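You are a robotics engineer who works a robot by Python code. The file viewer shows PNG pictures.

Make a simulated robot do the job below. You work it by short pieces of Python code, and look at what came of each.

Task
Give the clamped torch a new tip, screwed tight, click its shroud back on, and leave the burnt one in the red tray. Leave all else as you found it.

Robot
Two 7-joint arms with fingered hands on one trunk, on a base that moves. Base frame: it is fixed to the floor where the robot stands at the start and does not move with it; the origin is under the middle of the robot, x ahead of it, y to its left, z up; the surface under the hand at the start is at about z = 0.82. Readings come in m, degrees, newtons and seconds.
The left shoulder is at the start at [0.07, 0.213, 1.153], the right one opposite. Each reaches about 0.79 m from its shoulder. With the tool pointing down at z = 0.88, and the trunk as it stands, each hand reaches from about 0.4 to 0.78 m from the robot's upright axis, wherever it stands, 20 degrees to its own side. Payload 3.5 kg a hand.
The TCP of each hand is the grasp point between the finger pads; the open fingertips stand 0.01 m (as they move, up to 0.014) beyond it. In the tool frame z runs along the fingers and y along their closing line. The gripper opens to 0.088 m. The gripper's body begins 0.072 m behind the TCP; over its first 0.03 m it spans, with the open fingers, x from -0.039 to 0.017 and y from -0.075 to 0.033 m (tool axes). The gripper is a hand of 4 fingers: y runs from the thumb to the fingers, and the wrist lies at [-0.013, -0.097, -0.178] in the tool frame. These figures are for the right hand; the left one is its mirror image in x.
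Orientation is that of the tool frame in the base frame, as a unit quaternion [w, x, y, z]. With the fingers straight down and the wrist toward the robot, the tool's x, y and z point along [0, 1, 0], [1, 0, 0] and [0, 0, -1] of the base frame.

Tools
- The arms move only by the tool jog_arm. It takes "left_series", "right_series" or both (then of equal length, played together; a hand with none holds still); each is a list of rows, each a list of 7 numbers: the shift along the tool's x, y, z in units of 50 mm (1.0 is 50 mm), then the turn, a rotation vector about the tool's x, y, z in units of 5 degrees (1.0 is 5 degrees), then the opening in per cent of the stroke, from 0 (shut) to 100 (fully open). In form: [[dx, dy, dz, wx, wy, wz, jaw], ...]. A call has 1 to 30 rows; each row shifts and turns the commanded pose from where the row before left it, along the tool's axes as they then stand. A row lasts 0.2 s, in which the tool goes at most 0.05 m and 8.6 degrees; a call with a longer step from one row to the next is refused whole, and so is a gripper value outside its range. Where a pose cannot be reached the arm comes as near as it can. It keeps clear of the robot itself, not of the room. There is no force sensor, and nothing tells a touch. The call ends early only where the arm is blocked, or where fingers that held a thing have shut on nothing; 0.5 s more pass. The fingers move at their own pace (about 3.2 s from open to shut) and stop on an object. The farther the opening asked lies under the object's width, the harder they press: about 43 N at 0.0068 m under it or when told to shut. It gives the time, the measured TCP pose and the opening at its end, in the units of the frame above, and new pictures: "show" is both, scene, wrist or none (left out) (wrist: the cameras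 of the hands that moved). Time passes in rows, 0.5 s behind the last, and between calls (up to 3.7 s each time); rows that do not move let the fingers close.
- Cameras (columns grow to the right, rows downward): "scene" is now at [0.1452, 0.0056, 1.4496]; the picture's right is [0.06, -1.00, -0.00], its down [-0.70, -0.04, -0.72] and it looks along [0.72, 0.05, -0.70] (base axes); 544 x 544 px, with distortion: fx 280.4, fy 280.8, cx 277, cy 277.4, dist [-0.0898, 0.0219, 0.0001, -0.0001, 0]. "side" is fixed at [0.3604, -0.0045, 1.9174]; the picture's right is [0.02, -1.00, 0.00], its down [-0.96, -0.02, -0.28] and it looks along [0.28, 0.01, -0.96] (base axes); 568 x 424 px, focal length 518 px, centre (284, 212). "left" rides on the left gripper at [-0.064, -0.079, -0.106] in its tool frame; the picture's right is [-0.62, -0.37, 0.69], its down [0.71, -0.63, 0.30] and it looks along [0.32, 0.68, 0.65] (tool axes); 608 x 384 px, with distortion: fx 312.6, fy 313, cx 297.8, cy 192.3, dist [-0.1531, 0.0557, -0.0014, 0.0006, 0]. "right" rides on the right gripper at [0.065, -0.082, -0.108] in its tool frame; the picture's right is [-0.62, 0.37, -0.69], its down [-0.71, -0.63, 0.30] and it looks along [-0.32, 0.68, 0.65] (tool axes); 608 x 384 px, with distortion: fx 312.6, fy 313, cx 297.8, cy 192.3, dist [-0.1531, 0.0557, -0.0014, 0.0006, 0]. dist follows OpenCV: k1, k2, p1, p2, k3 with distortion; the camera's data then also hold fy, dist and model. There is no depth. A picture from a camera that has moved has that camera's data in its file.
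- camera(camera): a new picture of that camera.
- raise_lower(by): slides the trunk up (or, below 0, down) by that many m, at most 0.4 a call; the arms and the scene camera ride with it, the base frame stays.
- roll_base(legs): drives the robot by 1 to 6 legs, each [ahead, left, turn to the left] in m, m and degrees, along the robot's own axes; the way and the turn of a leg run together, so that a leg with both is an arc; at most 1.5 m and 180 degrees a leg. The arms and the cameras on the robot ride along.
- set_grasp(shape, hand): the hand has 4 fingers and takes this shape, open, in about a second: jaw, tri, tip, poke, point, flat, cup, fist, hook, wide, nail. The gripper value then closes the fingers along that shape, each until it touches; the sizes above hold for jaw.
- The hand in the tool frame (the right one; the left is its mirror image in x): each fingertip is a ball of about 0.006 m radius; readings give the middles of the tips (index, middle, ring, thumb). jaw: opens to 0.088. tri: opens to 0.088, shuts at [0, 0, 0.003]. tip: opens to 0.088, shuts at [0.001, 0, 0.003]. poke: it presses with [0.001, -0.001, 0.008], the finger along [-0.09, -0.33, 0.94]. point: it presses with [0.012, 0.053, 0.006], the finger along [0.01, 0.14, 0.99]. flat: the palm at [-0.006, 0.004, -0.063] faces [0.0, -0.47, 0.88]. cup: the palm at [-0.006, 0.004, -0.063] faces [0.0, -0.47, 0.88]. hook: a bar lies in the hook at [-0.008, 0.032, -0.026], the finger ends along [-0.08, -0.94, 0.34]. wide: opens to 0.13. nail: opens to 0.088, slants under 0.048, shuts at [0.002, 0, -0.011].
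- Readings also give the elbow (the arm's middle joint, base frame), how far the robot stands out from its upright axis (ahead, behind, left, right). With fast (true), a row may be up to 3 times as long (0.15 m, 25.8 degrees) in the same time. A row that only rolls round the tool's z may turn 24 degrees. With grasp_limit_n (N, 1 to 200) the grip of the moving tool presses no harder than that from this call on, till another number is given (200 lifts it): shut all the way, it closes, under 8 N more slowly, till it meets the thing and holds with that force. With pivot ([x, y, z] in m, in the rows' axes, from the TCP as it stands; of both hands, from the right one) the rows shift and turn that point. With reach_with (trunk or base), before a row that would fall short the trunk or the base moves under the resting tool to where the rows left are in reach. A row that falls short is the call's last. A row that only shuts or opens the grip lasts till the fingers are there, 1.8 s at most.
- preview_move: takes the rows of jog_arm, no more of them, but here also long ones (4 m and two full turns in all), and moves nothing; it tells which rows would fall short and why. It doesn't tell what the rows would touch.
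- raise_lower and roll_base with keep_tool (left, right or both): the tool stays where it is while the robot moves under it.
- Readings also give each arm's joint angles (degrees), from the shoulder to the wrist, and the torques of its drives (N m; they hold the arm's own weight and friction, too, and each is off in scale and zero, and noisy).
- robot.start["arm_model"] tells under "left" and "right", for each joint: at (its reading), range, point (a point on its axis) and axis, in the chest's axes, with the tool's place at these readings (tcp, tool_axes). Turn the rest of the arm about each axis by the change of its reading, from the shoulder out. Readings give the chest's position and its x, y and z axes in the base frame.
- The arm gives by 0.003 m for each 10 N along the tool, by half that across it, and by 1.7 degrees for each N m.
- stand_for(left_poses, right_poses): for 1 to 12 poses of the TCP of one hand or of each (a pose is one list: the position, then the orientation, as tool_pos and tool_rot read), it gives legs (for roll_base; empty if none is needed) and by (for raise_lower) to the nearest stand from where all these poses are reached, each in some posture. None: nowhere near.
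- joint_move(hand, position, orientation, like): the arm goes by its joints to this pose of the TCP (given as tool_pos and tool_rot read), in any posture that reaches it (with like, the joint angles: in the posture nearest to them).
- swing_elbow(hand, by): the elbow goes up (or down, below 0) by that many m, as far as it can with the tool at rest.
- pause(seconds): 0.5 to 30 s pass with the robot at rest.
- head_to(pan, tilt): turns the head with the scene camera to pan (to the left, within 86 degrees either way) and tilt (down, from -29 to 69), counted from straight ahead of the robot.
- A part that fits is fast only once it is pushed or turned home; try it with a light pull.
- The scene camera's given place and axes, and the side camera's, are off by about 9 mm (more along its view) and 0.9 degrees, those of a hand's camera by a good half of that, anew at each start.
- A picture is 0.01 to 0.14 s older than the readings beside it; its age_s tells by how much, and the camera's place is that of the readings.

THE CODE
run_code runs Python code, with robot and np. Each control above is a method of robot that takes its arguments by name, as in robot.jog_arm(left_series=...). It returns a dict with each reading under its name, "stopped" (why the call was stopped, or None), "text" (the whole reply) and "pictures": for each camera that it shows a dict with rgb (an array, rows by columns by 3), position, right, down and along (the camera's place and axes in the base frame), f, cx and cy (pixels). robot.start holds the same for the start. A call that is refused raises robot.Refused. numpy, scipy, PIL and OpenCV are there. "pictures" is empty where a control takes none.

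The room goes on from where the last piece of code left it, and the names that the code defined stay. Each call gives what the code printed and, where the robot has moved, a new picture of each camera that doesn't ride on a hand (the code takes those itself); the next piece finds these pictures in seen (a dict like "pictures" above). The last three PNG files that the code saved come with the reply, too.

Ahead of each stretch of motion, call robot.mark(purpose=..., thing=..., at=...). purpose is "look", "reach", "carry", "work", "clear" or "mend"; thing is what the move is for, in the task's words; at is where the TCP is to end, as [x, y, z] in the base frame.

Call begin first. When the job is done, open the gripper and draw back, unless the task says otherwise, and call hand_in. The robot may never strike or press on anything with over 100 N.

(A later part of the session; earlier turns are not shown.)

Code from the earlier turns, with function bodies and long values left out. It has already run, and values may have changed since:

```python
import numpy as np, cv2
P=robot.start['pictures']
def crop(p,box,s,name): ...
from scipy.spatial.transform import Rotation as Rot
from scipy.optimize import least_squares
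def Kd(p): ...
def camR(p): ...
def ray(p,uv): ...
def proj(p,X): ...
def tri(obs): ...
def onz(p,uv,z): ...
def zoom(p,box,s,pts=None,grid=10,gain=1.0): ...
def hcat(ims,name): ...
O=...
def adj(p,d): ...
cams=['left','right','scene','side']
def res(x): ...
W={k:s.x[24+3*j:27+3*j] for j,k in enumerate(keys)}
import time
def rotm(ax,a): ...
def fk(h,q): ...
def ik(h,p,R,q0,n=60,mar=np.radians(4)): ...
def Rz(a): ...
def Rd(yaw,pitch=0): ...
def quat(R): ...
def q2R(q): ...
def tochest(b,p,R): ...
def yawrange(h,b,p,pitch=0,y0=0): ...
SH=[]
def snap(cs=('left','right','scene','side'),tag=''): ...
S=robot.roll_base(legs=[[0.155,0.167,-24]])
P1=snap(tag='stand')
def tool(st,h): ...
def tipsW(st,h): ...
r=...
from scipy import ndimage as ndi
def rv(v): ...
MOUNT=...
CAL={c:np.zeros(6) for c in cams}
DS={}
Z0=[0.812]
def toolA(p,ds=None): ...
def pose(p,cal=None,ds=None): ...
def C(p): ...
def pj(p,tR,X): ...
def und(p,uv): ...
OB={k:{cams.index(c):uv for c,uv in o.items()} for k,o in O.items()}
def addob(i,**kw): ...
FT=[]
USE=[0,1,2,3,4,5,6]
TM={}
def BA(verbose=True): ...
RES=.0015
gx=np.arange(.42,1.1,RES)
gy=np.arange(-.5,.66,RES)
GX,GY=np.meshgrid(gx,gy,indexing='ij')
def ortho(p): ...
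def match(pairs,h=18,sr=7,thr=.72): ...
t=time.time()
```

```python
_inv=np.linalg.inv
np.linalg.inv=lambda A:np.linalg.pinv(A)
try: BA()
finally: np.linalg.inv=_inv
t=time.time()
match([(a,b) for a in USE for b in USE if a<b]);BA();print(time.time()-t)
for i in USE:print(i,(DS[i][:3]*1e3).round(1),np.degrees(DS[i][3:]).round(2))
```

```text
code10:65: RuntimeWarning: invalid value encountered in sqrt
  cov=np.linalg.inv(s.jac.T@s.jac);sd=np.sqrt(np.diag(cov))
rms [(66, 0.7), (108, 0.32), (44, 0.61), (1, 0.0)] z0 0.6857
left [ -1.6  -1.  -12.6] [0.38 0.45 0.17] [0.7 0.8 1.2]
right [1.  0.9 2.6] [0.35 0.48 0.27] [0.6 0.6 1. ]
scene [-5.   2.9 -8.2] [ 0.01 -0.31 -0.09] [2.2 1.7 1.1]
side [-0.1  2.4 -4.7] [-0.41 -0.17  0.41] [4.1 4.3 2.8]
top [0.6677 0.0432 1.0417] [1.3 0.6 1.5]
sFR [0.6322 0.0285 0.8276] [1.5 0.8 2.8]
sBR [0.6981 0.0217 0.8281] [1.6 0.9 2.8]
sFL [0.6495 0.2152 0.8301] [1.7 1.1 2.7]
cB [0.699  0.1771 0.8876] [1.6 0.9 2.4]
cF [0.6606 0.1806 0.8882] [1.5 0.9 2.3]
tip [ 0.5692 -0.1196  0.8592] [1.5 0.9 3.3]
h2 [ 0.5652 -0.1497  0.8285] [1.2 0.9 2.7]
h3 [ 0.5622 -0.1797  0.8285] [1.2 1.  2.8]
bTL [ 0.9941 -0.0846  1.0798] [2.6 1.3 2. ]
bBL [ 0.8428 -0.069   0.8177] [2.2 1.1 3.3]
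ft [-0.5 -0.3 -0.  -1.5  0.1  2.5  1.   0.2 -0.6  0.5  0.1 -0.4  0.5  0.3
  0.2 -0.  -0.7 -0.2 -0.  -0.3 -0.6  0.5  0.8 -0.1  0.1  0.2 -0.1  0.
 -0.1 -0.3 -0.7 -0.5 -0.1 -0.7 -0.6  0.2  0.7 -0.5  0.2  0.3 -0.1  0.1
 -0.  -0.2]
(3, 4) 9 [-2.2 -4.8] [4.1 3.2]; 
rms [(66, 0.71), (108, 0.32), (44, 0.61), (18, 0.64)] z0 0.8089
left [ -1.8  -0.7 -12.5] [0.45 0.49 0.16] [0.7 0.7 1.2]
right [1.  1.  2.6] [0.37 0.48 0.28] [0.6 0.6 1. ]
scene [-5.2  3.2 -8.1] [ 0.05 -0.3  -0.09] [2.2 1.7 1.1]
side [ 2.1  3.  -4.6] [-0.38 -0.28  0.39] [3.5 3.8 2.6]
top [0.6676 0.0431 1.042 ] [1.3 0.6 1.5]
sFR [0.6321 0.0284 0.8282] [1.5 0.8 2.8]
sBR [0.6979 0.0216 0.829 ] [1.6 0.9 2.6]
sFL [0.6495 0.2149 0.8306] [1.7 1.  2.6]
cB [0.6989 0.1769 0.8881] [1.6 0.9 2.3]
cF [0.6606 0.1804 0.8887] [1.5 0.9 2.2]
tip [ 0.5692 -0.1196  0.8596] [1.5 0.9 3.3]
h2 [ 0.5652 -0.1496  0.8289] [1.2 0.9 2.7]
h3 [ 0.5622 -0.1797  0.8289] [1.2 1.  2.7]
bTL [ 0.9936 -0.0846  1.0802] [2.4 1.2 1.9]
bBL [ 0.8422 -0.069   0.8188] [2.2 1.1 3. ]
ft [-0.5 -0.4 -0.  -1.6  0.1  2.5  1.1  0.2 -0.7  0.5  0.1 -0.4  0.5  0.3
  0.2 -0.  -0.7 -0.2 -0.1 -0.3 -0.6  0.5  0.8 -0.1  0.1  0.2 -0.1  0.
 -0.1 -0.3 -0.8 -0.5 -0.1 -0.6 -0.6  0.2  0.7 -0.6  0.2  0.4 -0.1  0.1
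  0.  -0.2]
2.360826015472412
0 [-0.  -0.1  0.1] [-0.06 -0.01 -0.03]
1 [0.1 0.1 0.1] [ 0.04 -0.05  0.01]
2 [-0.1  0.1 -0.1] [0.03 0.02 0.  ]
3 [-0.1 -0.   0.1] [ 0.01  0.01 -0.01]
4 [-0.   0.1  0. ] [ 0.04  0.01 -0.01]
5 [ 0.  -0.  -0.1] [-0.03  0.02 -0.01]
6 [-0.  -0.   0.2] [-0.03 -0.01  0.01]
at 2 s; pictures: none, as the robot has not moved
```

```python
TM.clear();Z0[0]=.816
match([(a,b) for a in USE for b in USE if a<b]);BA()
def ring(c,r,n=24):
    a=np.linspace(0,2*np.pi,n,endpoint=False);return np.array(c)+np.c_[r*np.cos(a),r*np.sin(a),0*a]
def look(p,X,rad,s=None,pts=None,gain=1.,size=560):
    u,v=pj(p,pose(p),X)[0];u=int(u);v=int(v);s=s or max(1,size//(2*rad))
    box=(u-rad,v-rad,u+rad,v+rad);print('shot',p['id'],p['cam'],'box',box,'s',s)
    return zoom(p,box,s,None if pts is None else pj(p,pose(p),pts),gain=gain)
tp=W['top'];pts=np.vstack([ring(tp,.0105),ring(tp-[0,0,.025],.0135),ring(tp-[0,0,.075],.0135)])
hcat([look(SH[i],tp-[0,0,.04],r,pts=pts,size=500) for i,r in((0,41),(1,50),(6,25))],'a.png')
```

```text
(0, 1) 27 [ 0.3 -3.1] [0.5 0.6]; (0, 2) 115 [-0.2 -0.6] [0.5 1. ]; (0, 3) 118 [1.1 0.1] [0.9 1.1]; (0, 4) 72 [1.5 0. ] [0.6 0.5]; (0, 6) 124 [0.9 0.2] [0.9 1.2]; (1, 2) 48 [-0.4 -0.2] [0.3 0.6]; (1, 3) 44 [0.8 0.9] [0.6 0.6]; (1, 4) 27 [1.4 2.6] [0.3 0.4]; (1, 5) 24 [-0.1 -0.3] [0.1 0.3]; (1, 6) 57 [0.4 0.3] [0.7 0.9]; (2, 3) 146 [1.  0.8] [0.6 0.5]; (2, 4) 50 [1.5 1.5] [0.4 0.4]; (2, 5) 38 [0.3 0.2] [0.2 0.3]; (2, 6) 209 [0.7 0.6] [0.7 0.6]; (3, 4) 69 [-0.1  0.8] [0.3 0.4]; (3, 5) 12 [-0.4 -0.3] [0.1 0.2]; (3, 6) 161 [-0.2 -0. ] [0.2 0.3]; (4, 6) 63 [-0.  -0.8] [0.3 0.4]; (5, 6) 36 [ 0.1 -0.3] [0.2 0.4]; 
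rms [(66, 0.83), (108, 0.32), (44, 0.78), (2880, 0.29)] z0 0.8191
left [ -1.7   0.2 -14.5] [0.74 0.49 0.09] [0.4 0.4 0.9]
right [0.6 1.1 0.8] [0.46 0.61 0.32] [0.4 0.4 0.8]
scene [-5.8  5.  -5.9] [ 0.28 -0.24 -0.09] [1.1 0.8 0.9]
side [-2.4  7.3 -1. ] [-0.15 -0.04  0.39] [1.7 1.9 1.4]
top [0.6653 0.0427 1.0457] [1.  0.4 1.1]
sFR [0.6307 0.0278 0.8336] [1.1 0.5 1.9]
sBR [0.6963 0.0211 0.8342] [1.2 0.6 1.8]
sFL [0.6489 0.2131 0.8341] [1.2 0.6 1.9]
cB [0.6978 0.1754 0.8915] [1.2 0.5 1.8]
cF [0.6597 0.1789 0.8918] [1.1 0.5 1.7]
tip [ 0.5689 -0.1189  0.8629] [1.2 0.7 2.8]
h2 [ 0.5653 -0.1489  0.8318] [0.9 0.7 2.1]
h3 [ 0.5623 -0.1788  0.8318] [0.9 0.7 2.2]
bTL [ 0.9889 -0.084   1.0848] [1.8 0.9 1.2]
bBL [ 0.8393 -0.069   0.8251] [1.6 0.7 1.9]
ft [-0.4 -0.3  0.2 -1.7  0.5  2.2  0.6 -0.8 -0.9  1.1 -0.3  0.  -0.2  0.5
  0.8 -0.8 -1.2 -0.5 -0.5 -0.6 -1.1  0.2  0.  -0.6  0.6  0.3  0.3  0.1
  0.6 -0.4 -1.3 -1.  -0.7 -1.1 -1.3 -0.3 -0.2 -1.2  0.5  0.   0.3 -0.2
  0.6 -0.6]
shot 0 left box (472, 6, 554, 88) s 6
shot 1 right box (29, 6, 129, 106) s 5
shot 6 scene box (215, 291, 265, 341) s 10
at 2 s; pictures: a.png
```

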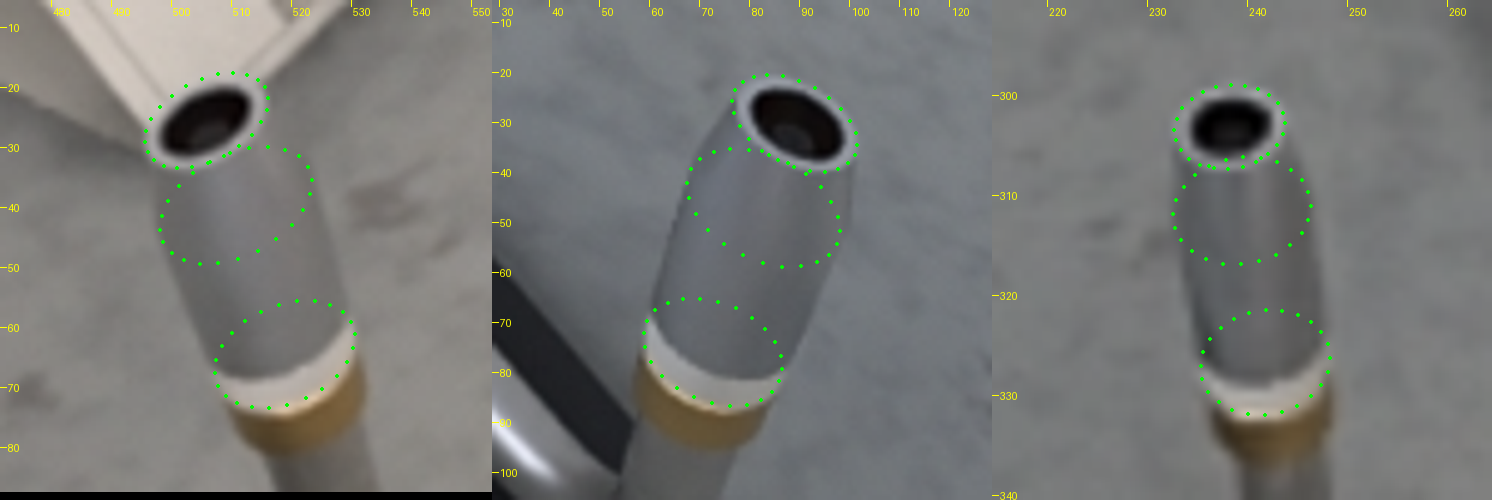

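```python
def BA(verbose=True,only=None):
    ks=[k for k in OB if sum(i in USE for i in OB[k])>1]
    for k in ks:
        if k not in W:W[k]=tri([(C(SH[i]),uv) for i,uv in OB[k].items()])[0]
    n0=25;n1=n0+6*len(USE)
    x0=np.concatenate([CAL[c] for c in cams]+[Z0]+[DS.get(i,np.zeros(6)) for i in USE]+[W[k] for k in ks])
    per={i:([j for j,k in enumerate(ks) if i in OB[k]],np.array([OB[k][i] for k in ks if i in OB[k]])) for i in USE}
    ftw=[tipsW(SH[i]['st'],h)[f] for i,h,f,uv,sg in FT]
    def rob(r):return np.sign(r)*np.sqrt(2*4*np.log1p(r*r/8))
    def res(x,parts=False):
        cal={c:x[6*i:6*i+6] for i,c in enumerate(cams)};r1=[];r2=[];r3=[];r4=[];ps={}
        for c in cams:
            a,b=(np.array([.003,.003,.008]),.007) if c in MOUNT else (.007,.011);r1+=[cal[c][:3]/a,cal[c][3:]/b]
        X=x[n1:].reshape(-1,3)
        for j,i in enumerate(USE):
            p=SH[i];ds=x[n0+6*j:n0+6*j+6];ps[i]=pose(p,cal[p['cam']],ds)
            a,b=(.0003,.0015) if p['cam'] in MOUNT else (.001,.002);r1+=[ds[:3]/a,ds[3:]/b]
            if len(per[i][0]):r2.append((pj(p,ps[i],X[per[i][0]])-per[i][1]).ravel()/.4)
        for (i,h,f,uv,sg),Xw in zip(FT,ftw):
            p=SH[i];tR=pose(p,cal[h],np.zeros(6)) if p['cam']==h else ps[i]
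            r3.append((pj(p,tR,Xw)[0]-uv)/sg)
        for (a,b),(ua,ub,sg) in TM.items():
            va=ua@ps[a][1].T;vb=ub@ps[b][1].T
            Xa=ps[a][0]+va*((x[24]-ps[a][0][2])/va[:,2:]);Xb=ps[b][0]+vb*((x[24]-ps[b][0][2])/vb[:,2:])
            r4.append(((Xa-Xb)[:,:2]/(.0006*(ps[a][0][2]+ps[b][0][2]-2*x[24]))).ravel())
        rr=[np.concatenate(r) if r else np.zeros(1) for r in(r1,r2,r3,r4)]
        if parts:return rr
        return np.concatenate([rr[0],rob(rr[1]),rob(rr[2]),rob(rr[3])])
    s=least_squares(res,x0,x_scale=1e-3,max_nfev=25);x=s.x
    sd=np.sqrt(np.diag(np.linalg.inv(s.jac.T@s.jac)))
    for i,c in enumerate(cams):CAL[c]=x[6*i:6*i+6]
    Z0[0]=x[24]
    for j,i in enumerate(USE):DS[i]=x[n0+6*j:n0+6*j+6]
    for j,k in enumerate(ks):W[k]=x[n1+3*j:n1+3*j+3]
    print('rms',[(len(r),round(float(np.sqrt((r*r).mean())),2)) for r in res(x,True)],'z0',round(Z0[0],4))
    if verbose:
        for i,c in enumerate(cams):print(c,(CAL[c][:3]*1e3).round(1),np.degrees(CAL[c][3:]).round(2),(sd[6*i:6*i+3]*1e3).round(1))
    for j,k in enumerate(ks):
        if only is None or k in only:print(k,W[k].round(4),(sd[n1+3*j:n1+3*j+3]*1e3).round(1))
BA(only=['top','tip','h2'])
CMD={h:tool(S,h) for h in MOUNT};JAW={'left':100.,'right':100.}
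def lg(R):return Rot.from_matrix(R).as_rotvec()
def path(h,p,R,jaw=None,via=(),n=None,v=.04,w=7.,start=None):
    p0,Ra=start or CMD[h];jaw=JAW[h] if jaw is None else jaw
    cp=np.array([p0,*via,p],float);u=np.linspace(0,1,200)[:,None];pts=[c+0*u for c in cp]
    while len(pts)>1:pts=[a*(1-u)+b*u for a,b in zip(pts,pts[1:])]
    pts=pts[0];L=np.r_[0,np.cumsum(np.linalg.norm(np.diff(pts,axis=0),axis=1)+1e-12)];r=lg(Ra.T@R)
    need=max(L[-1]/v,np.degrees(np.linalg.norm(r))/w);m=n or 1
    while True:
        k=np.arange(m);wt=np.minimum(1,np.minimum(k+1,m-k)/2.5)
        if n or wt.sum()>=need:break
        m+=1
    ss=np.cumsum(wt)/wt.sum()
    return [(np.array([np.interp(s*L[-1],L,pts[:,i]) for i in range(3)]),Ra@rv(r*s),JAW[h]+(jaw-JAW[h])*min(1,s*1.4)) for s in ss]
def rows(h,ps):
    p0,Ra=CMD[h];out=[]
    for p,R,j in ps:
        out.append([*map(float,(Ra.T@(p-p0)/.05).round(6)),*map(float,(np.degrees(lg(Ra.T@R))/5).round(6)),float(np.clip(j,0,100))]);p0,Ra=p,R
    return out
def yawof(R):return np.degrees(np.arctan2(R[1,1],R[0,1]))
LOG=[]
def rep(h):
    p,R=tool(S,h)
    print(h,'t',S['t'],'pos',p,'yaw',yawof(R).round(1),'err mm',((p-CMD[h][0])*1e3).round(1),'deg',np.degrees(lg(R@CMD[h][1].T)).round(2),'open',S[h+'_opening'],'stop',S['stopped'])
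    print('   tips',(np.array(S[h+'_fingertips'])*1e3).round(1).tolist(),'q',S[h+'_joint angles'],'tau',S[h+'_joint torques'],'chest z',S['chest position'][2])
def run(left=None,right=None,quiet=False,**kw):
    global S
    a={h+'_series':rows(h,ps) for h,ps in(('left',left),('right',right)) if ps}
    S=robot.jog_arm(**a,**kw)
    for h,ps in(('left',left),('right',right)):
        if ps:
            CMD[h]=ps[-1][:2];JAW[h]=ps[-1][2];LOG.append((h,CMD[h],S))
            if not quiet or S['stopped']:rep(h)
    if S['stopped']:print(S['text'])
    return not S['stopped']
def prev(left=None,right=None):
    print(robot.preview_move(**{h+'_series':rows(h,ps) for h,ps in(('left',left),('right',right)) if ps})['text'])
RS=Rd(35)
pa=np.r_[W['top'][:2],1.066]+RS@[.002,0,0]
ps=path('right',pa,RS,jaw=68,via=[pa+[0,-.03,.09]]);print(len(ps));prev(right=ps)
```

```text
rms [(66, 0.6), (108, 0.4), (44, 0.78), (2880, 0.35)] z0 0.8199
left [ -1.6   0.2 -15.3] [0.72 0.49 0.07] [0.4 0.4 0.9]
right [0.7 1.1 0.2] [0.46 0.59 0.29] [0.4 0.4 0.8]
scene [-5.5  5.  -6.2] [ 0.27 -0.26 -0.11] [1.1 0.8 0.9]
side [-2.   7.7 -0.8] [-0.16 -0.06  0.36] [1.6 1.8 1.4]
top [0.6645 0.0427 1.0464] [1.  0.4 1.1]
tip [ 0.5684 -0.1187  0.8637] [1.1 0.6 2.4]
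h2 [ 0.5648 -0.1486  0.8326] [0.8 0.6 1.9]
10
every row is in reach
right fingertips at the last pose, as now bent (base frame): [[0.7, 0.078, 1.065], [0.708, 0.067, 1.064], [0.716, 0.056, 1.067], [0.621, 0.017, 1.066]]
at 2 s; pictures: scene, side
```

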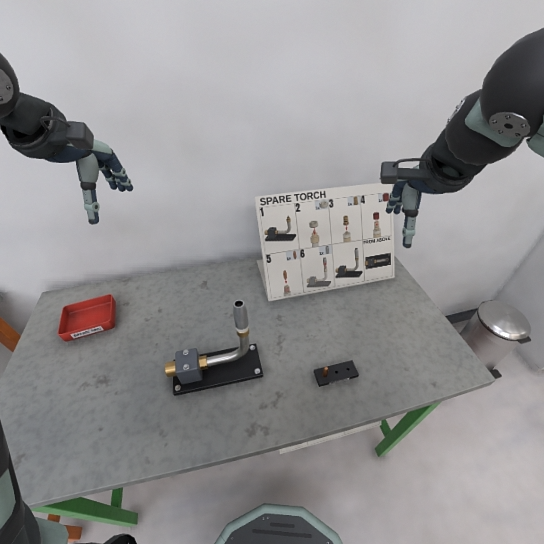

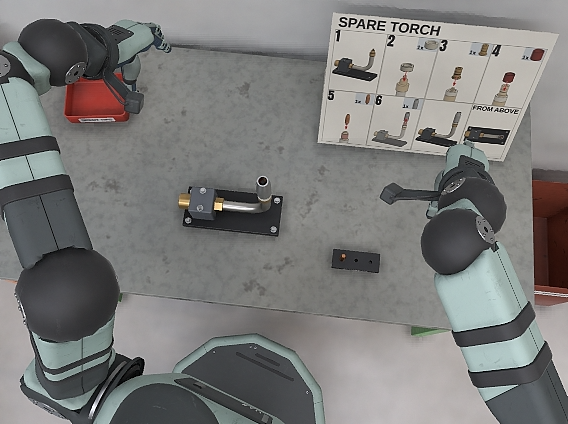

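```python
robot.mark(purpose='reach',thing='shroud',at=[0.6645,0.0427,1.012])
S=robot.set_grasp(shape='tri',hand='right');rep('right')
run(right=ps)
P2=snap(tag='above shroud')
tp=W['top'];pts=np.vstack([tp,ring(tp,.010),ring(tp-[0,0,.064],.0135)])
p=P2['right'];zoom(p,(0,0,608,384),2,pj(p,pose(p),np.vstack([pts,tipsW(S,'right')])),grid=50).save('a.png')
hcat([look(p,tp-[0,0,.01],60,pts=pts,size=720),look(P2['scene'],tp,45,pts=np.vstack([pts,tipsW(S,'right')]),size=720)],'b.png')
```

```text
right t 3.2 pos [ 0.6104 -0.2296  1.1991] yaw -23.3 err mm [-0.2  0.3  0.9] deg [-0.1  -0.06  0.  ] open 0.0865 stop None
   tips [[7.0, 48.7, 1.9], [-7.6, 50.4, 2.9], [-21.6, -7.1, -42.1], [-0.1, -50.8, 0.9]] q [146.7, 27.0, 63.3, 88.5, 73.0, -17.8, -29.9] tau [11.2, -1.13, 4.25, -4.45, -0.48, 0.33, -0.07] chest z 1.1535
right t 6.4 pos [0.6603 0.0427 1.0676] yaw 34.8 err mm [-3.1 -1.7  1.6] deg [-0.16 -0.31 -0.18] open 0.0602 stop None
   tips [[8.0, 36.8, 3.0], [-7.2, 36.3, 2.7], [-21.5, -6.2, -46.1], [-0.2, -37.1, 3.0]] q [128.7, 7.4, 68.7, 93.2, 38.1, -15.5, -48.0] tau [13.32, 2.83, 5.53, -3.81, -0.62, 0.19, -0.04] chest z 1.1535
shot 9 right box (191, 199, 311, 319) s 6
shot 10 scene box (193, 258, 283, 348) s 8
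at 6 s; pictures: scene, side, a.png, b.png
```

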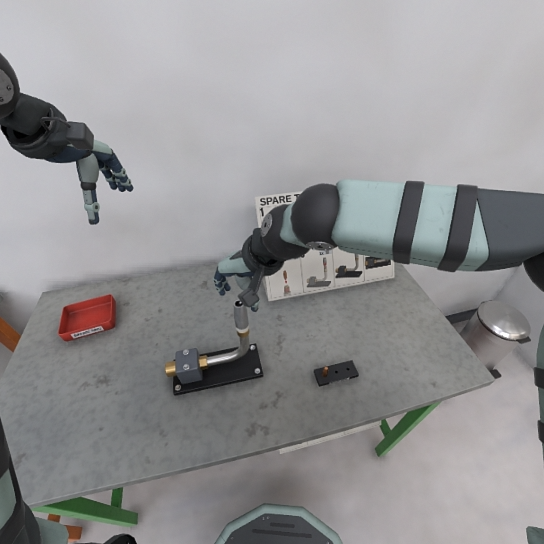

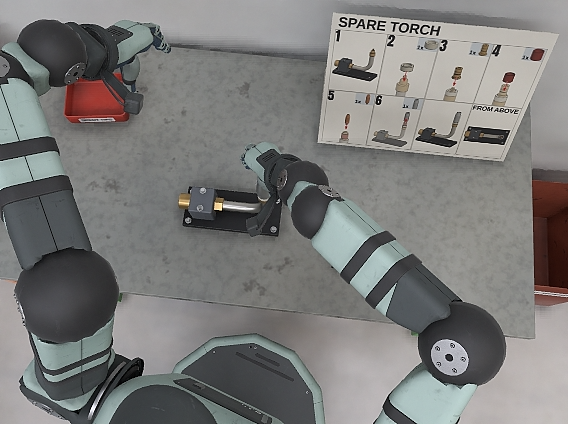

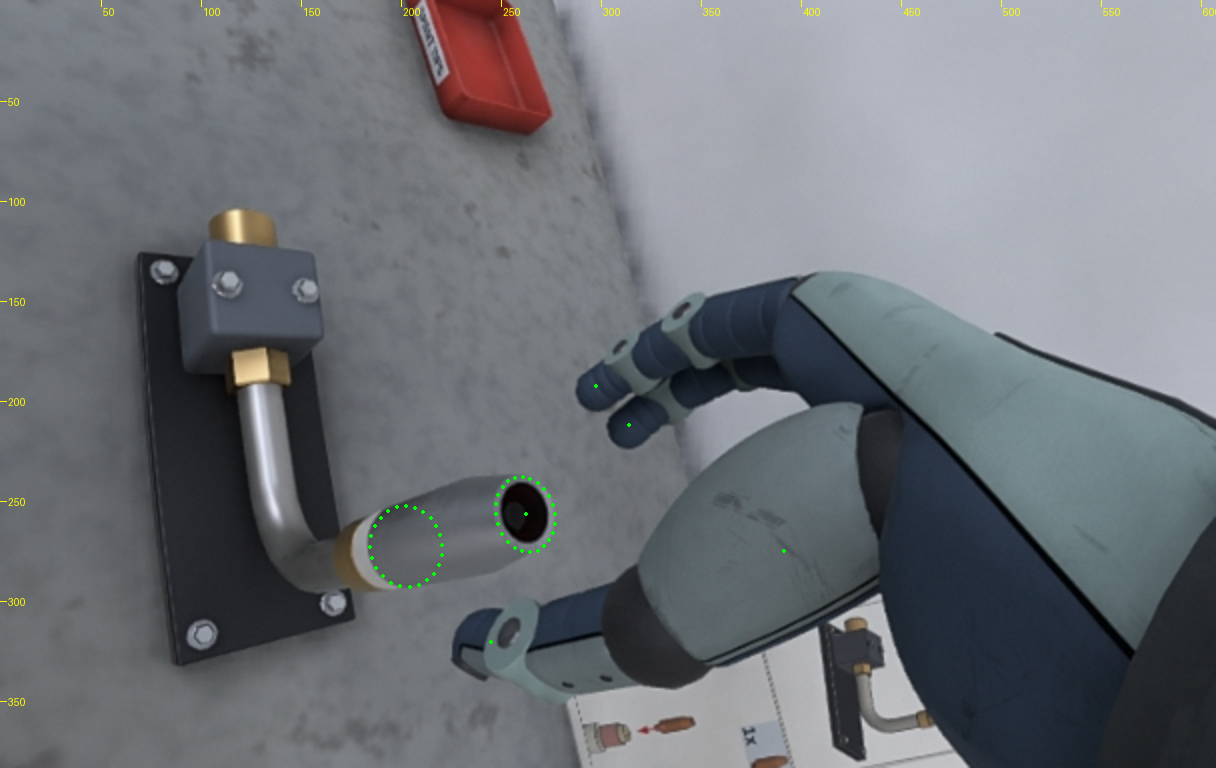

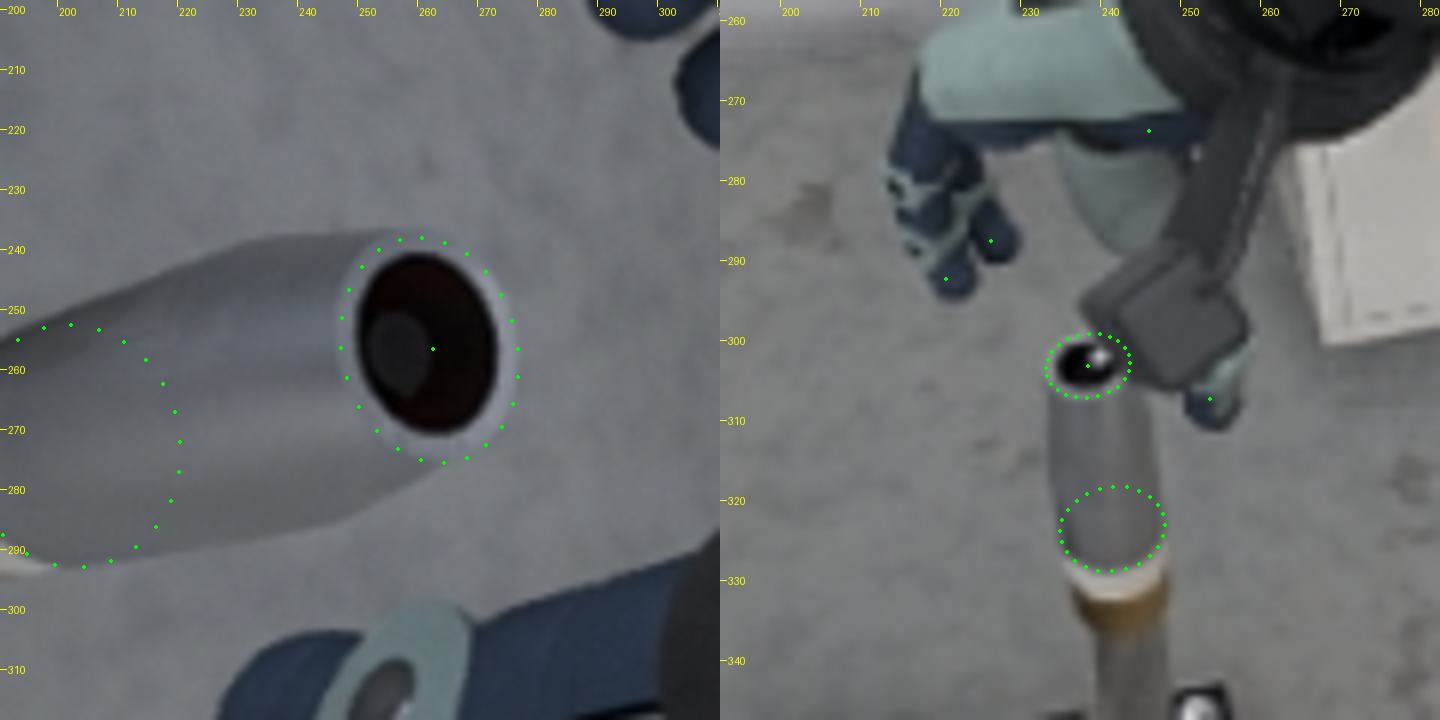

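```python
addob(9,top=(261.7,255.8),sFL=(81.5,135),sFR=(100.5,317),sBR=(166,301),cF=(113.5,141.5),cB=(152.5,144.5))
USE.append(9);match([(a,9) for a in(0,1,3,4,6)]);BA(only=['top','tip','h2'])
print(DS[9])
CMD['right']=toolA(SH[9])
AX=W['top'][:2].copy()
pg=np.r_[AX,1.012]-RS@[0,.0007,0]
run(right=path('right',pg,RS,jaw=50,v=.02))
```

```text
(0, 9) 53 [0.7 1.3] [0.4 0.3]; (1, 9) 4 [0.9 1. ] [0.2 0.2]; (3, 9) 52 [0.6 1.3] [0.4 0.3]; (4, 9) 44 [0.7 1.2] [0.4 0.3]; (6, 9) 54 [0.6 1.3] [0.4 0.3]; 
rms [(72, 0.6), (120, 0.45), (44, 0.77), (3294, 0.35)] z0 0.821
left [ -1.5  -0.  -16.2] [0.64 0.49 0.06] [0.4 0.4 0.7]
right [ 0.9  1.3 -0.1] [0.5  0.5  0.26] [0.3 0.3 0.7]
scene [-4.8  4.8 -6.4] [ 0.26 -0.34 -0.14] [1.  0.8 0.8]
side [-1.   7.8 -0.3] [-0.18 -0.13  0.31] [1.5 1.7 1.3]
top [0.6636 0.0429 1.047 ] [0.9 0.3 0.9]
tip [ 0.5678 -0.1183  0.8647] [1.  0.6 2.3]
h2 [ 0.5642 -0.1482  0.8337] [0.7 0.5 1.7]
[ 9.13956308e-05 -1.99836673e-04 -8.01144794e-05 -4.13797294e-04
  5.69527673e-04 -1.37769675e-04]
right t 7.9 pos [0.6651 0.0452 1.0127] yaw 35.4 err mm [2.1 2.7 0.7] deg [-0.1   0.31  0.38] open 0.0422 stop None
   tips [[6.8, 27.0, 3.1], [-7.3, 27.5, 4.3], [-21.5, -6.2, -46.1], [-0.2, -29.4, 2.1]] q [122.1, 6.0, 66.5, 93.9, 35.8, -9.3, -50.1] tau [14.17, 3.04, 5.91, -3.19, -0.61, 0.34, 0.06] chest z 1.1533
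at 8 s; pictures: scene, side
```

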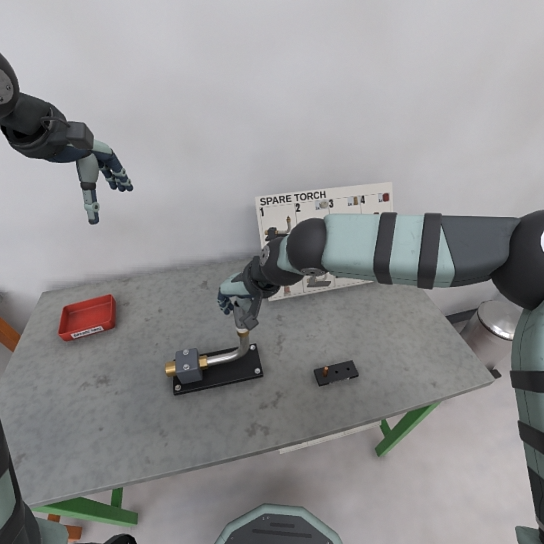

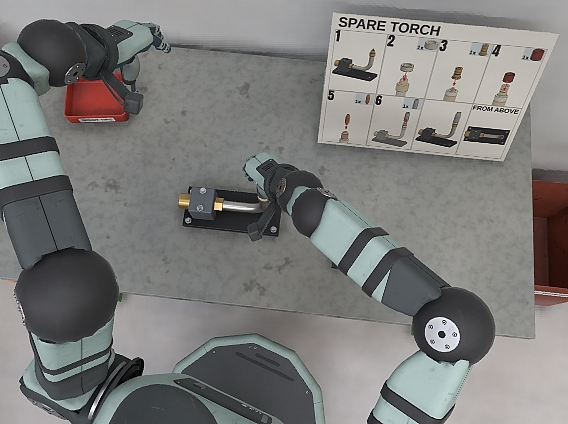

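```python
def sync(h):CMD[h]=tool(S,h)
sync('right')
run(right=path('right',pg,RS,jaw=38,n=2))
P3=snap(('right',),tag='around shroud')
p=P3['right'];tp=W['top'];pts=np.vstack([tp,ring(tp,.010),ring(tp-[0,0,.064],.0135)])
look(p,tp-[0,0,.03],100,pts=np.vstack([pts,tipsW(S,'right')]),size=1000).save('a.png')
```

```text
right t 8.8 pos [0.6649 0.0437 1.0111] yaw 34.8 err mm [ 1.9  1.2 -0.9] deg [ 0.25 -0.26 -0.18] open 0.0317 stop None
   tips [[6.8, 22.7, 4.4], [-7.7, 22.1, 2.9], [-21.5, -6.2, -46.1], [-0.5, -22.6, 3.4]] q [122.1, 6.7, 66.5, 94.8, 35.5, -8.2, -49.7] tau [14.06, 2.28, 5.61, -3.42, -0.7, 0.32, 0.03] chest z 1.1533
shot 12 right box (191, 150, 391, 350) s 5
at 9 s; pictures: scene, side, a.png
```

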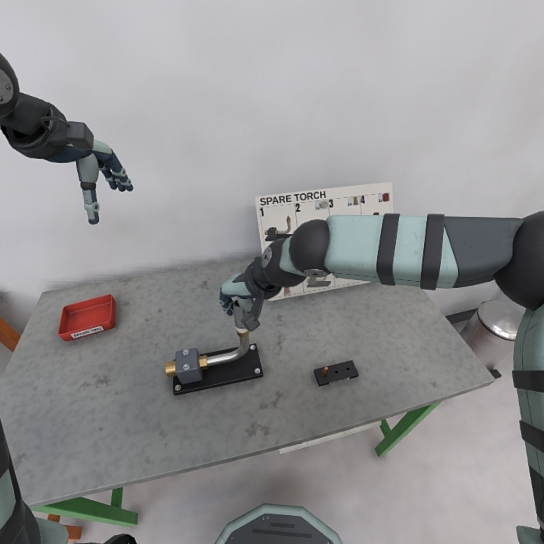

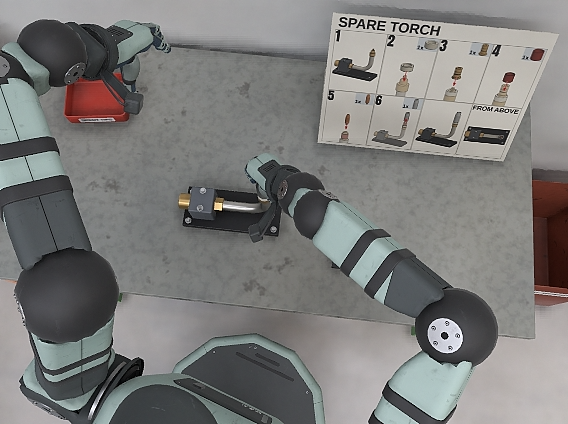

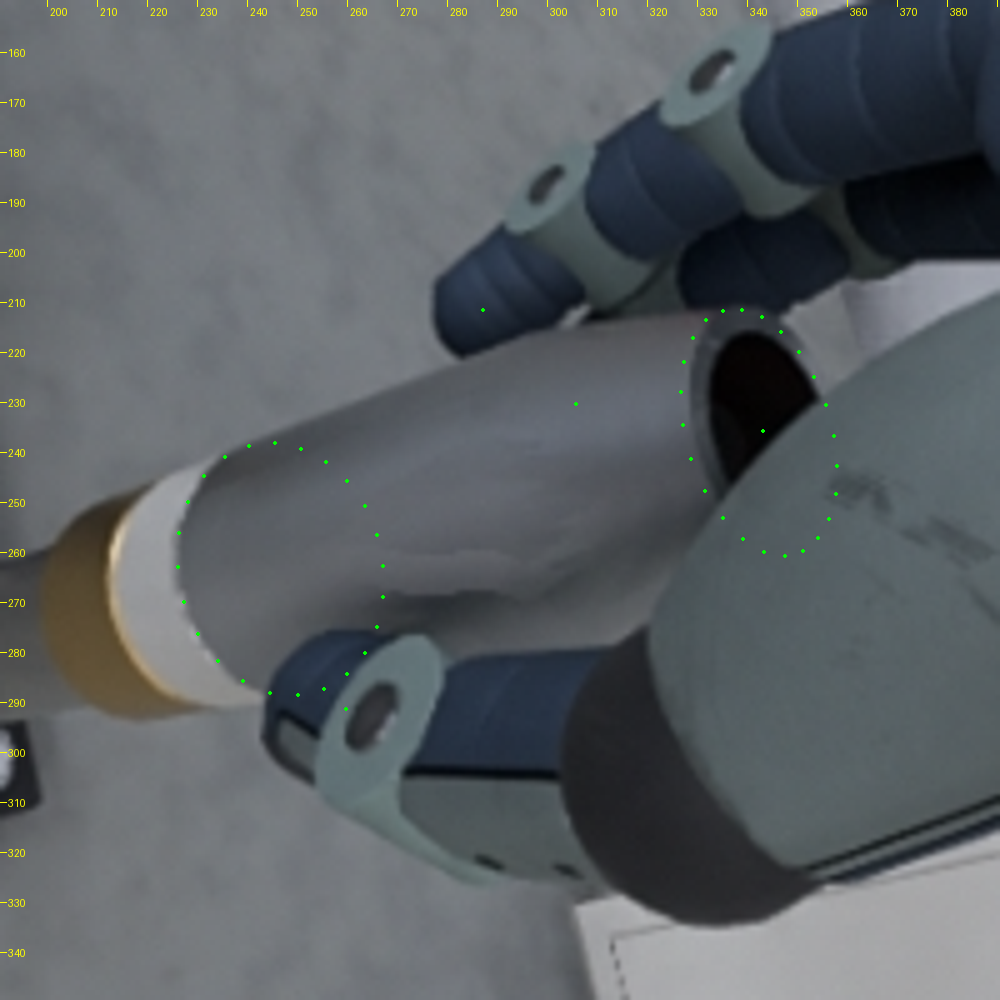

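```python
sync('right');CMD['right']=(CMD['right'][0],RS)
run(right=[(pg+[.0003,.0002,0],RS,33),(pg+[.0003,.0002,0],RS,0)],grasp_limit_n=40)
P4=snap(('right',),tag='shroud gripped');SG=S
p=P4['right'];pts=np.vstack([tp,ring(tp,.010),ring(tp-[0,0,.064],.0135)])
look(p,tp-[0,0,.03],100,pts=np.vstack([pts,tipsW(S,'right')]),size=1000).save('a.png')
```

```text
right t 10.3 pos [0.6619 0.0425 1.0115] yaw 34.8 err mm [-1.4 -0.2 -0.5] deg [ 0.25 -0.26 -0.18] open 0.0186 stop None
   tips [[8.2, 15.2, 2.4], [-8.9, 16.4, 3.2], [-19.9, -5.4, -50.4], [-1.4, -15.6, 2.0]] q [122.2, 7.1, 66.4, 95.4, 35.5, -8.0, -49.6] tau [14.13, 2.79, 6.01, -3.18, -0.57, 0.36, -0.07] chest z 1.1533
shot 13 right box (194, 146, 394, 346) s 5
at 10 s; pictures: scene, side, a.png
```

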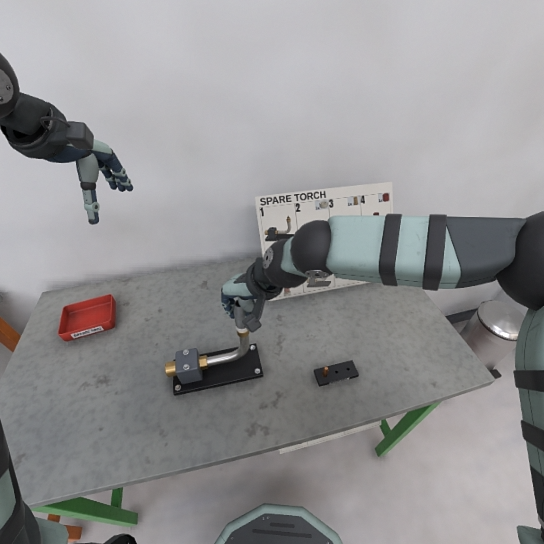

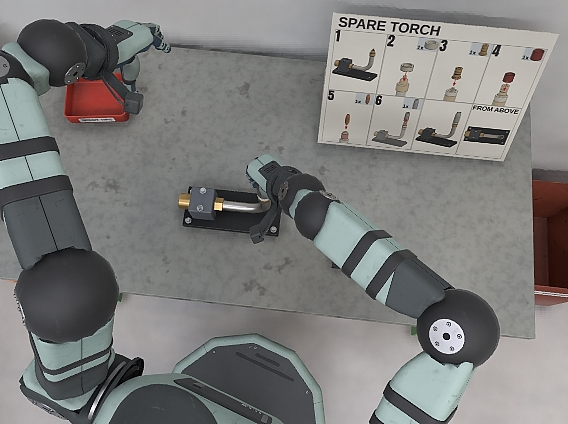

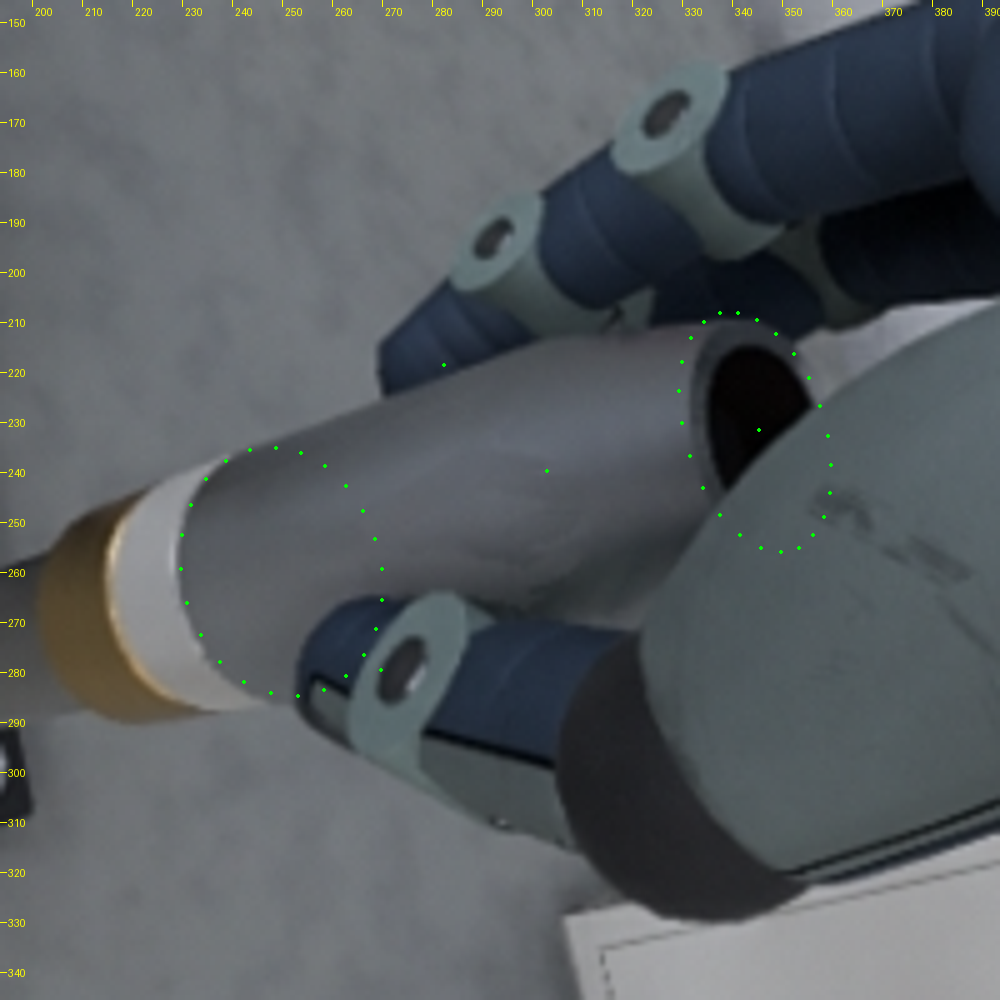

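```python
robot.mark(purpose='work',thing='shroud',at=[0.663,0.0427,1.095])
p0=CMD['right'][0].copy()
run(right=[(p0+[0,0,d],RS,0) for d in(.003,.007,.011,.015,.02)])
P5=snap(('right','scene'),tag='shroud pulled')
p=P5['right'];pts=np.vstack([tp,ring(tp,.010),ring(tp-[0,0,.064],.0135)])
hcat([zoom(p,(164,146,394,346),4),look(P5['scene'],tp-[0,0,.04],40)],'a.png')
```

```text
right t 11.8 pos [0.6635 0.0423 1.0313] yaw 35.1 err mm [ 0.2 -0.4 -0.7] deg [ 0.41 -0.21  0.08] open 0.0156 stop None
   tips [[8.3, 14.2, 3.4], [-7.3, 18.3, 2.8], [-20.6, -4.1, -55.3], [-8.0, -13.1, 0.9]] q [124.5, 7.3, 67.4, 95.0, 36.4, -10.4, -48.9] tau [13.31, 2.63, 5.73, -3.63, -0.53, 0.05, -0.05] chest z 1.1533
shot 15 scene box (200, 276, 280, 356) s 7
at 12 s; pictures: scene, side, a.png
```

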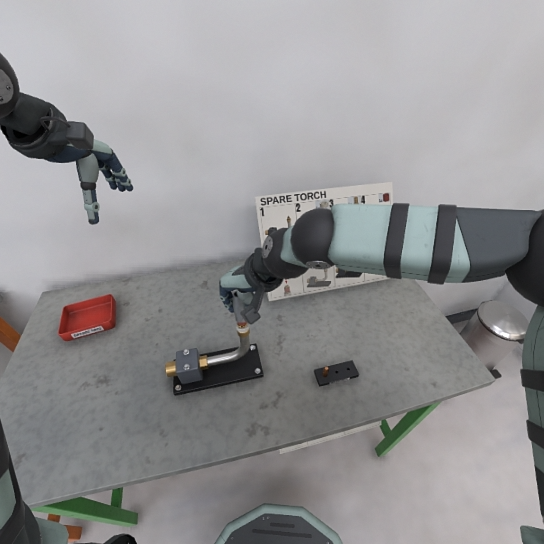

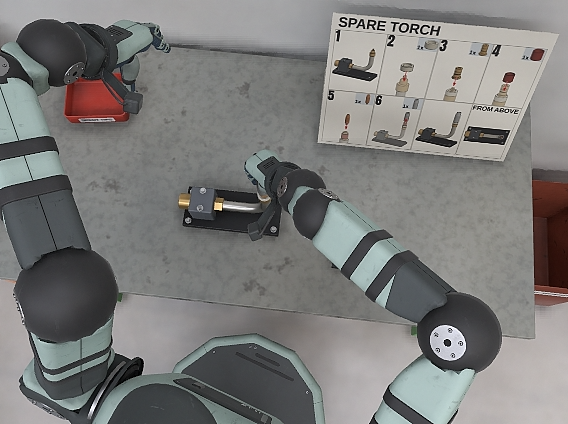

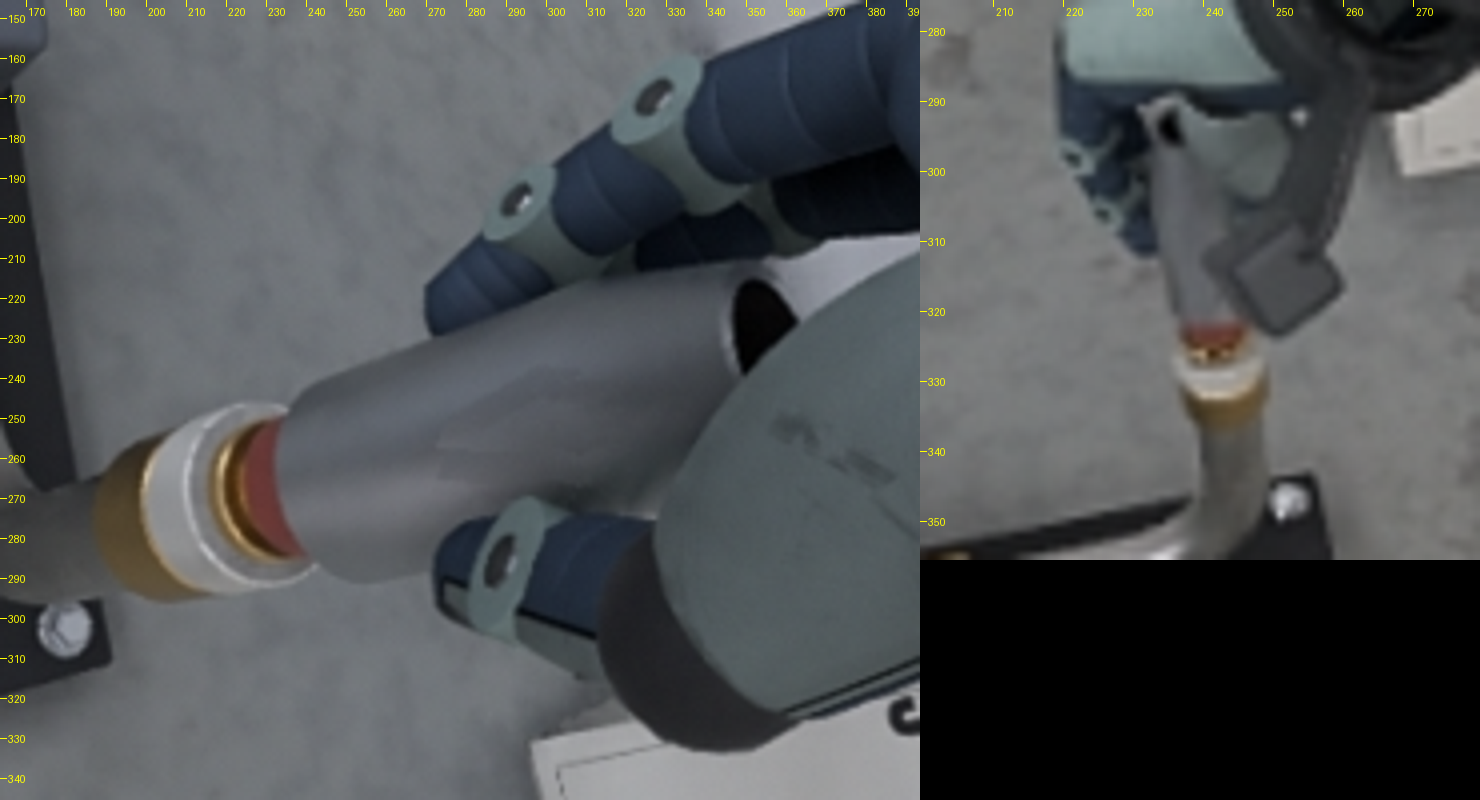

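```python
run(right=[(p0+[0,0,d],RS,0) for d in(.022,.027,.035,.042)],grasp_limit_n=12)
P5b=snap(('right','scene'),tag='shroud pulled 2')
p=P5b['right']
hcat([zoom(p,(164,146,394,346),4),look(P5b['scene'],tp-[0,0,.02],40)],'a.png')
```

```text
right t 13.4 pos [0.6606 0.0434 1.0535] yaw 35.0 err mm [-2.7  0.7 -0.5] deg [ 0.25 -0.26 -0.03] open 0.0196 stop None
   tips [[7.3, 16.2, 3.1], [-8.0, 13.7, 3.4], [-20.6, -4.1, -55.3], [4.2, -16.5, 3.3]] q [126.9, 7.5, 68.4, 94.0, 37.5, -13.4, -48.2] tau [13.8, 2.48, 6.15, -4.01, -0.83, 0.22, 0.02] chest z 1.1533
shot 17 scene box (199, 269, 279, 349) s 7
at 13 s; pictures: scene, side, a.png
```

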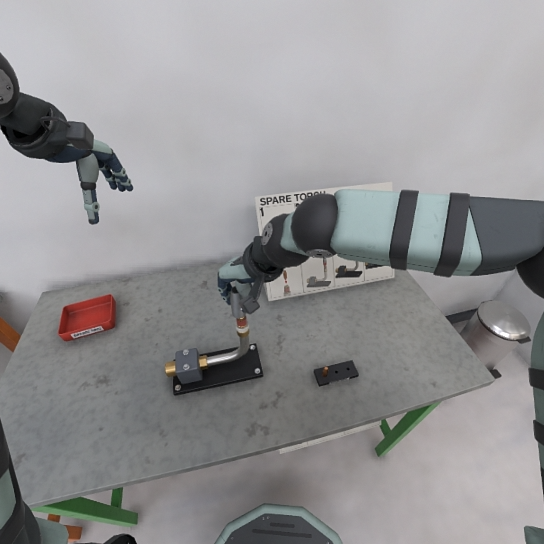

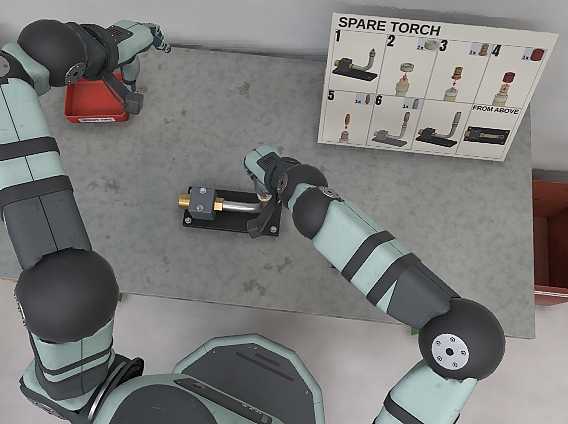

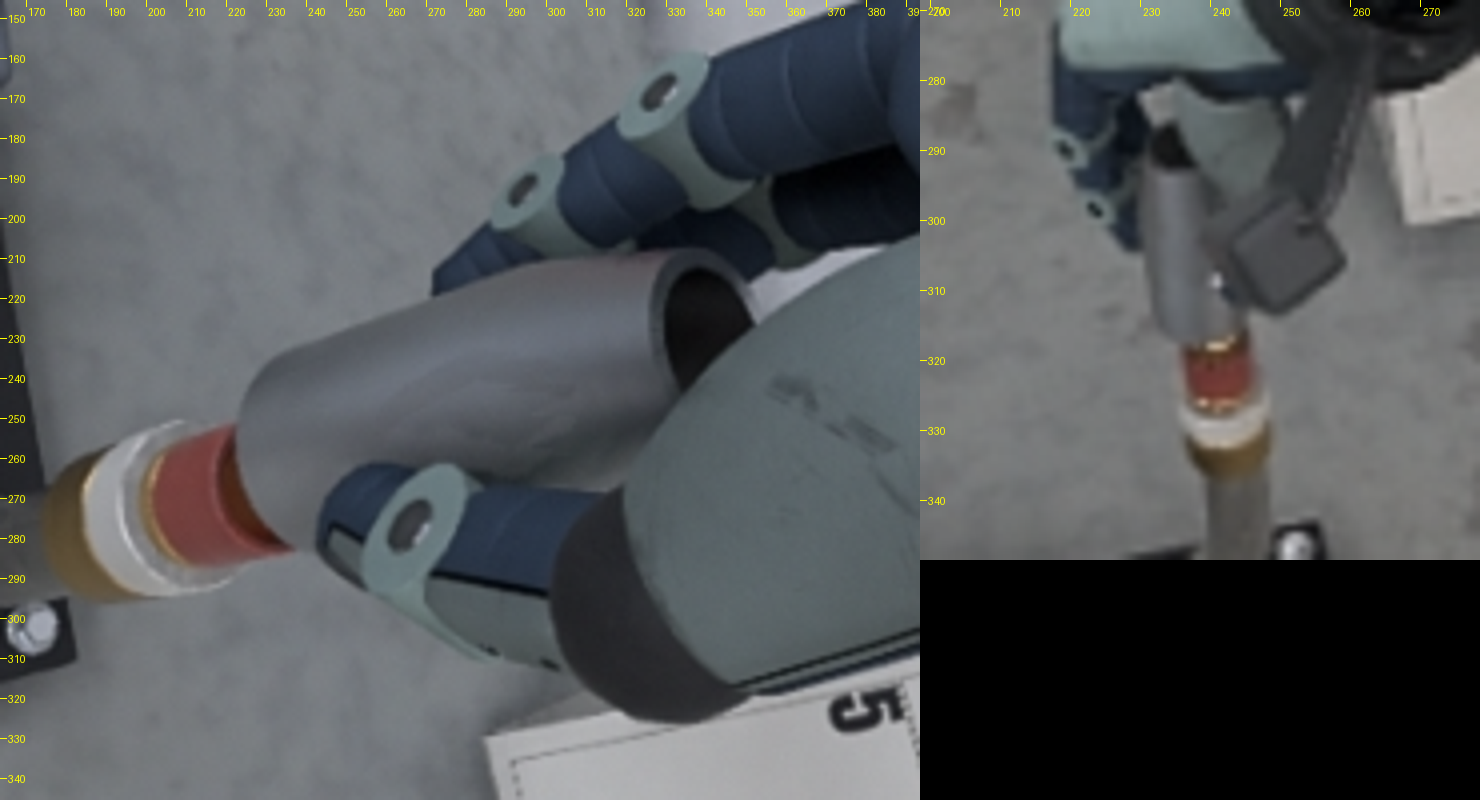

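```python
PK=np.array([.60,-.21,1.11]);RK=Rd(45)
robot.mark(purpose='carry',thing='shroud',at=list(PK))
up=[(p0+[0.001,0,d],RS,0) for d in(.052,.066,.082)]
ps=up+path('right',PK,RK,via=[up[-1][0]+[0,-.01,.025]],start=up[-1][:2])
print(len(ps));run(right=ps)
P6=snap(tag='shroud parked')
zoom(P6['right'],(0,0,608,384),2,grid=50).save('a.png')
pts=np.array([[*AX,z] for z in np.arange(.98,1.051,.01)])
hcat([look(P6['right'],tp-[0,0,.035],45,pts=pts,size=720),look(P6['scene'],tp-[0,0,.035],24,pts=pts,size=720)],'b.png')
```

```text
12
right t 16.7 pos [ 0.5982 -0.2112  1.1107] yaw 44.7 err mm [-1.8 -1.2  0.7] deg [-0.04 -0.11 -0.28] open 0.0197 stop None
   tips [[6.9, 16.6, 2.7], [-8.1, 14.5, 2.9], [-20.6, -4.1, -55.3], [-0.4, -16.7, 2.1]] q [137.7, 39.4, 53.6, 91.5, 40.3, -42.6, -86.3] tau [13.37, -4.04, 6.15, -4.08, -0.82, -0.06, 0.06] chest z 1.153
shot 19 right box (181, -18, 271, 72) s 8
shot 20 scene box (215, 290, 263, 338) s 15
at 17 s; pictures: scene, side, a.png, b.png
```

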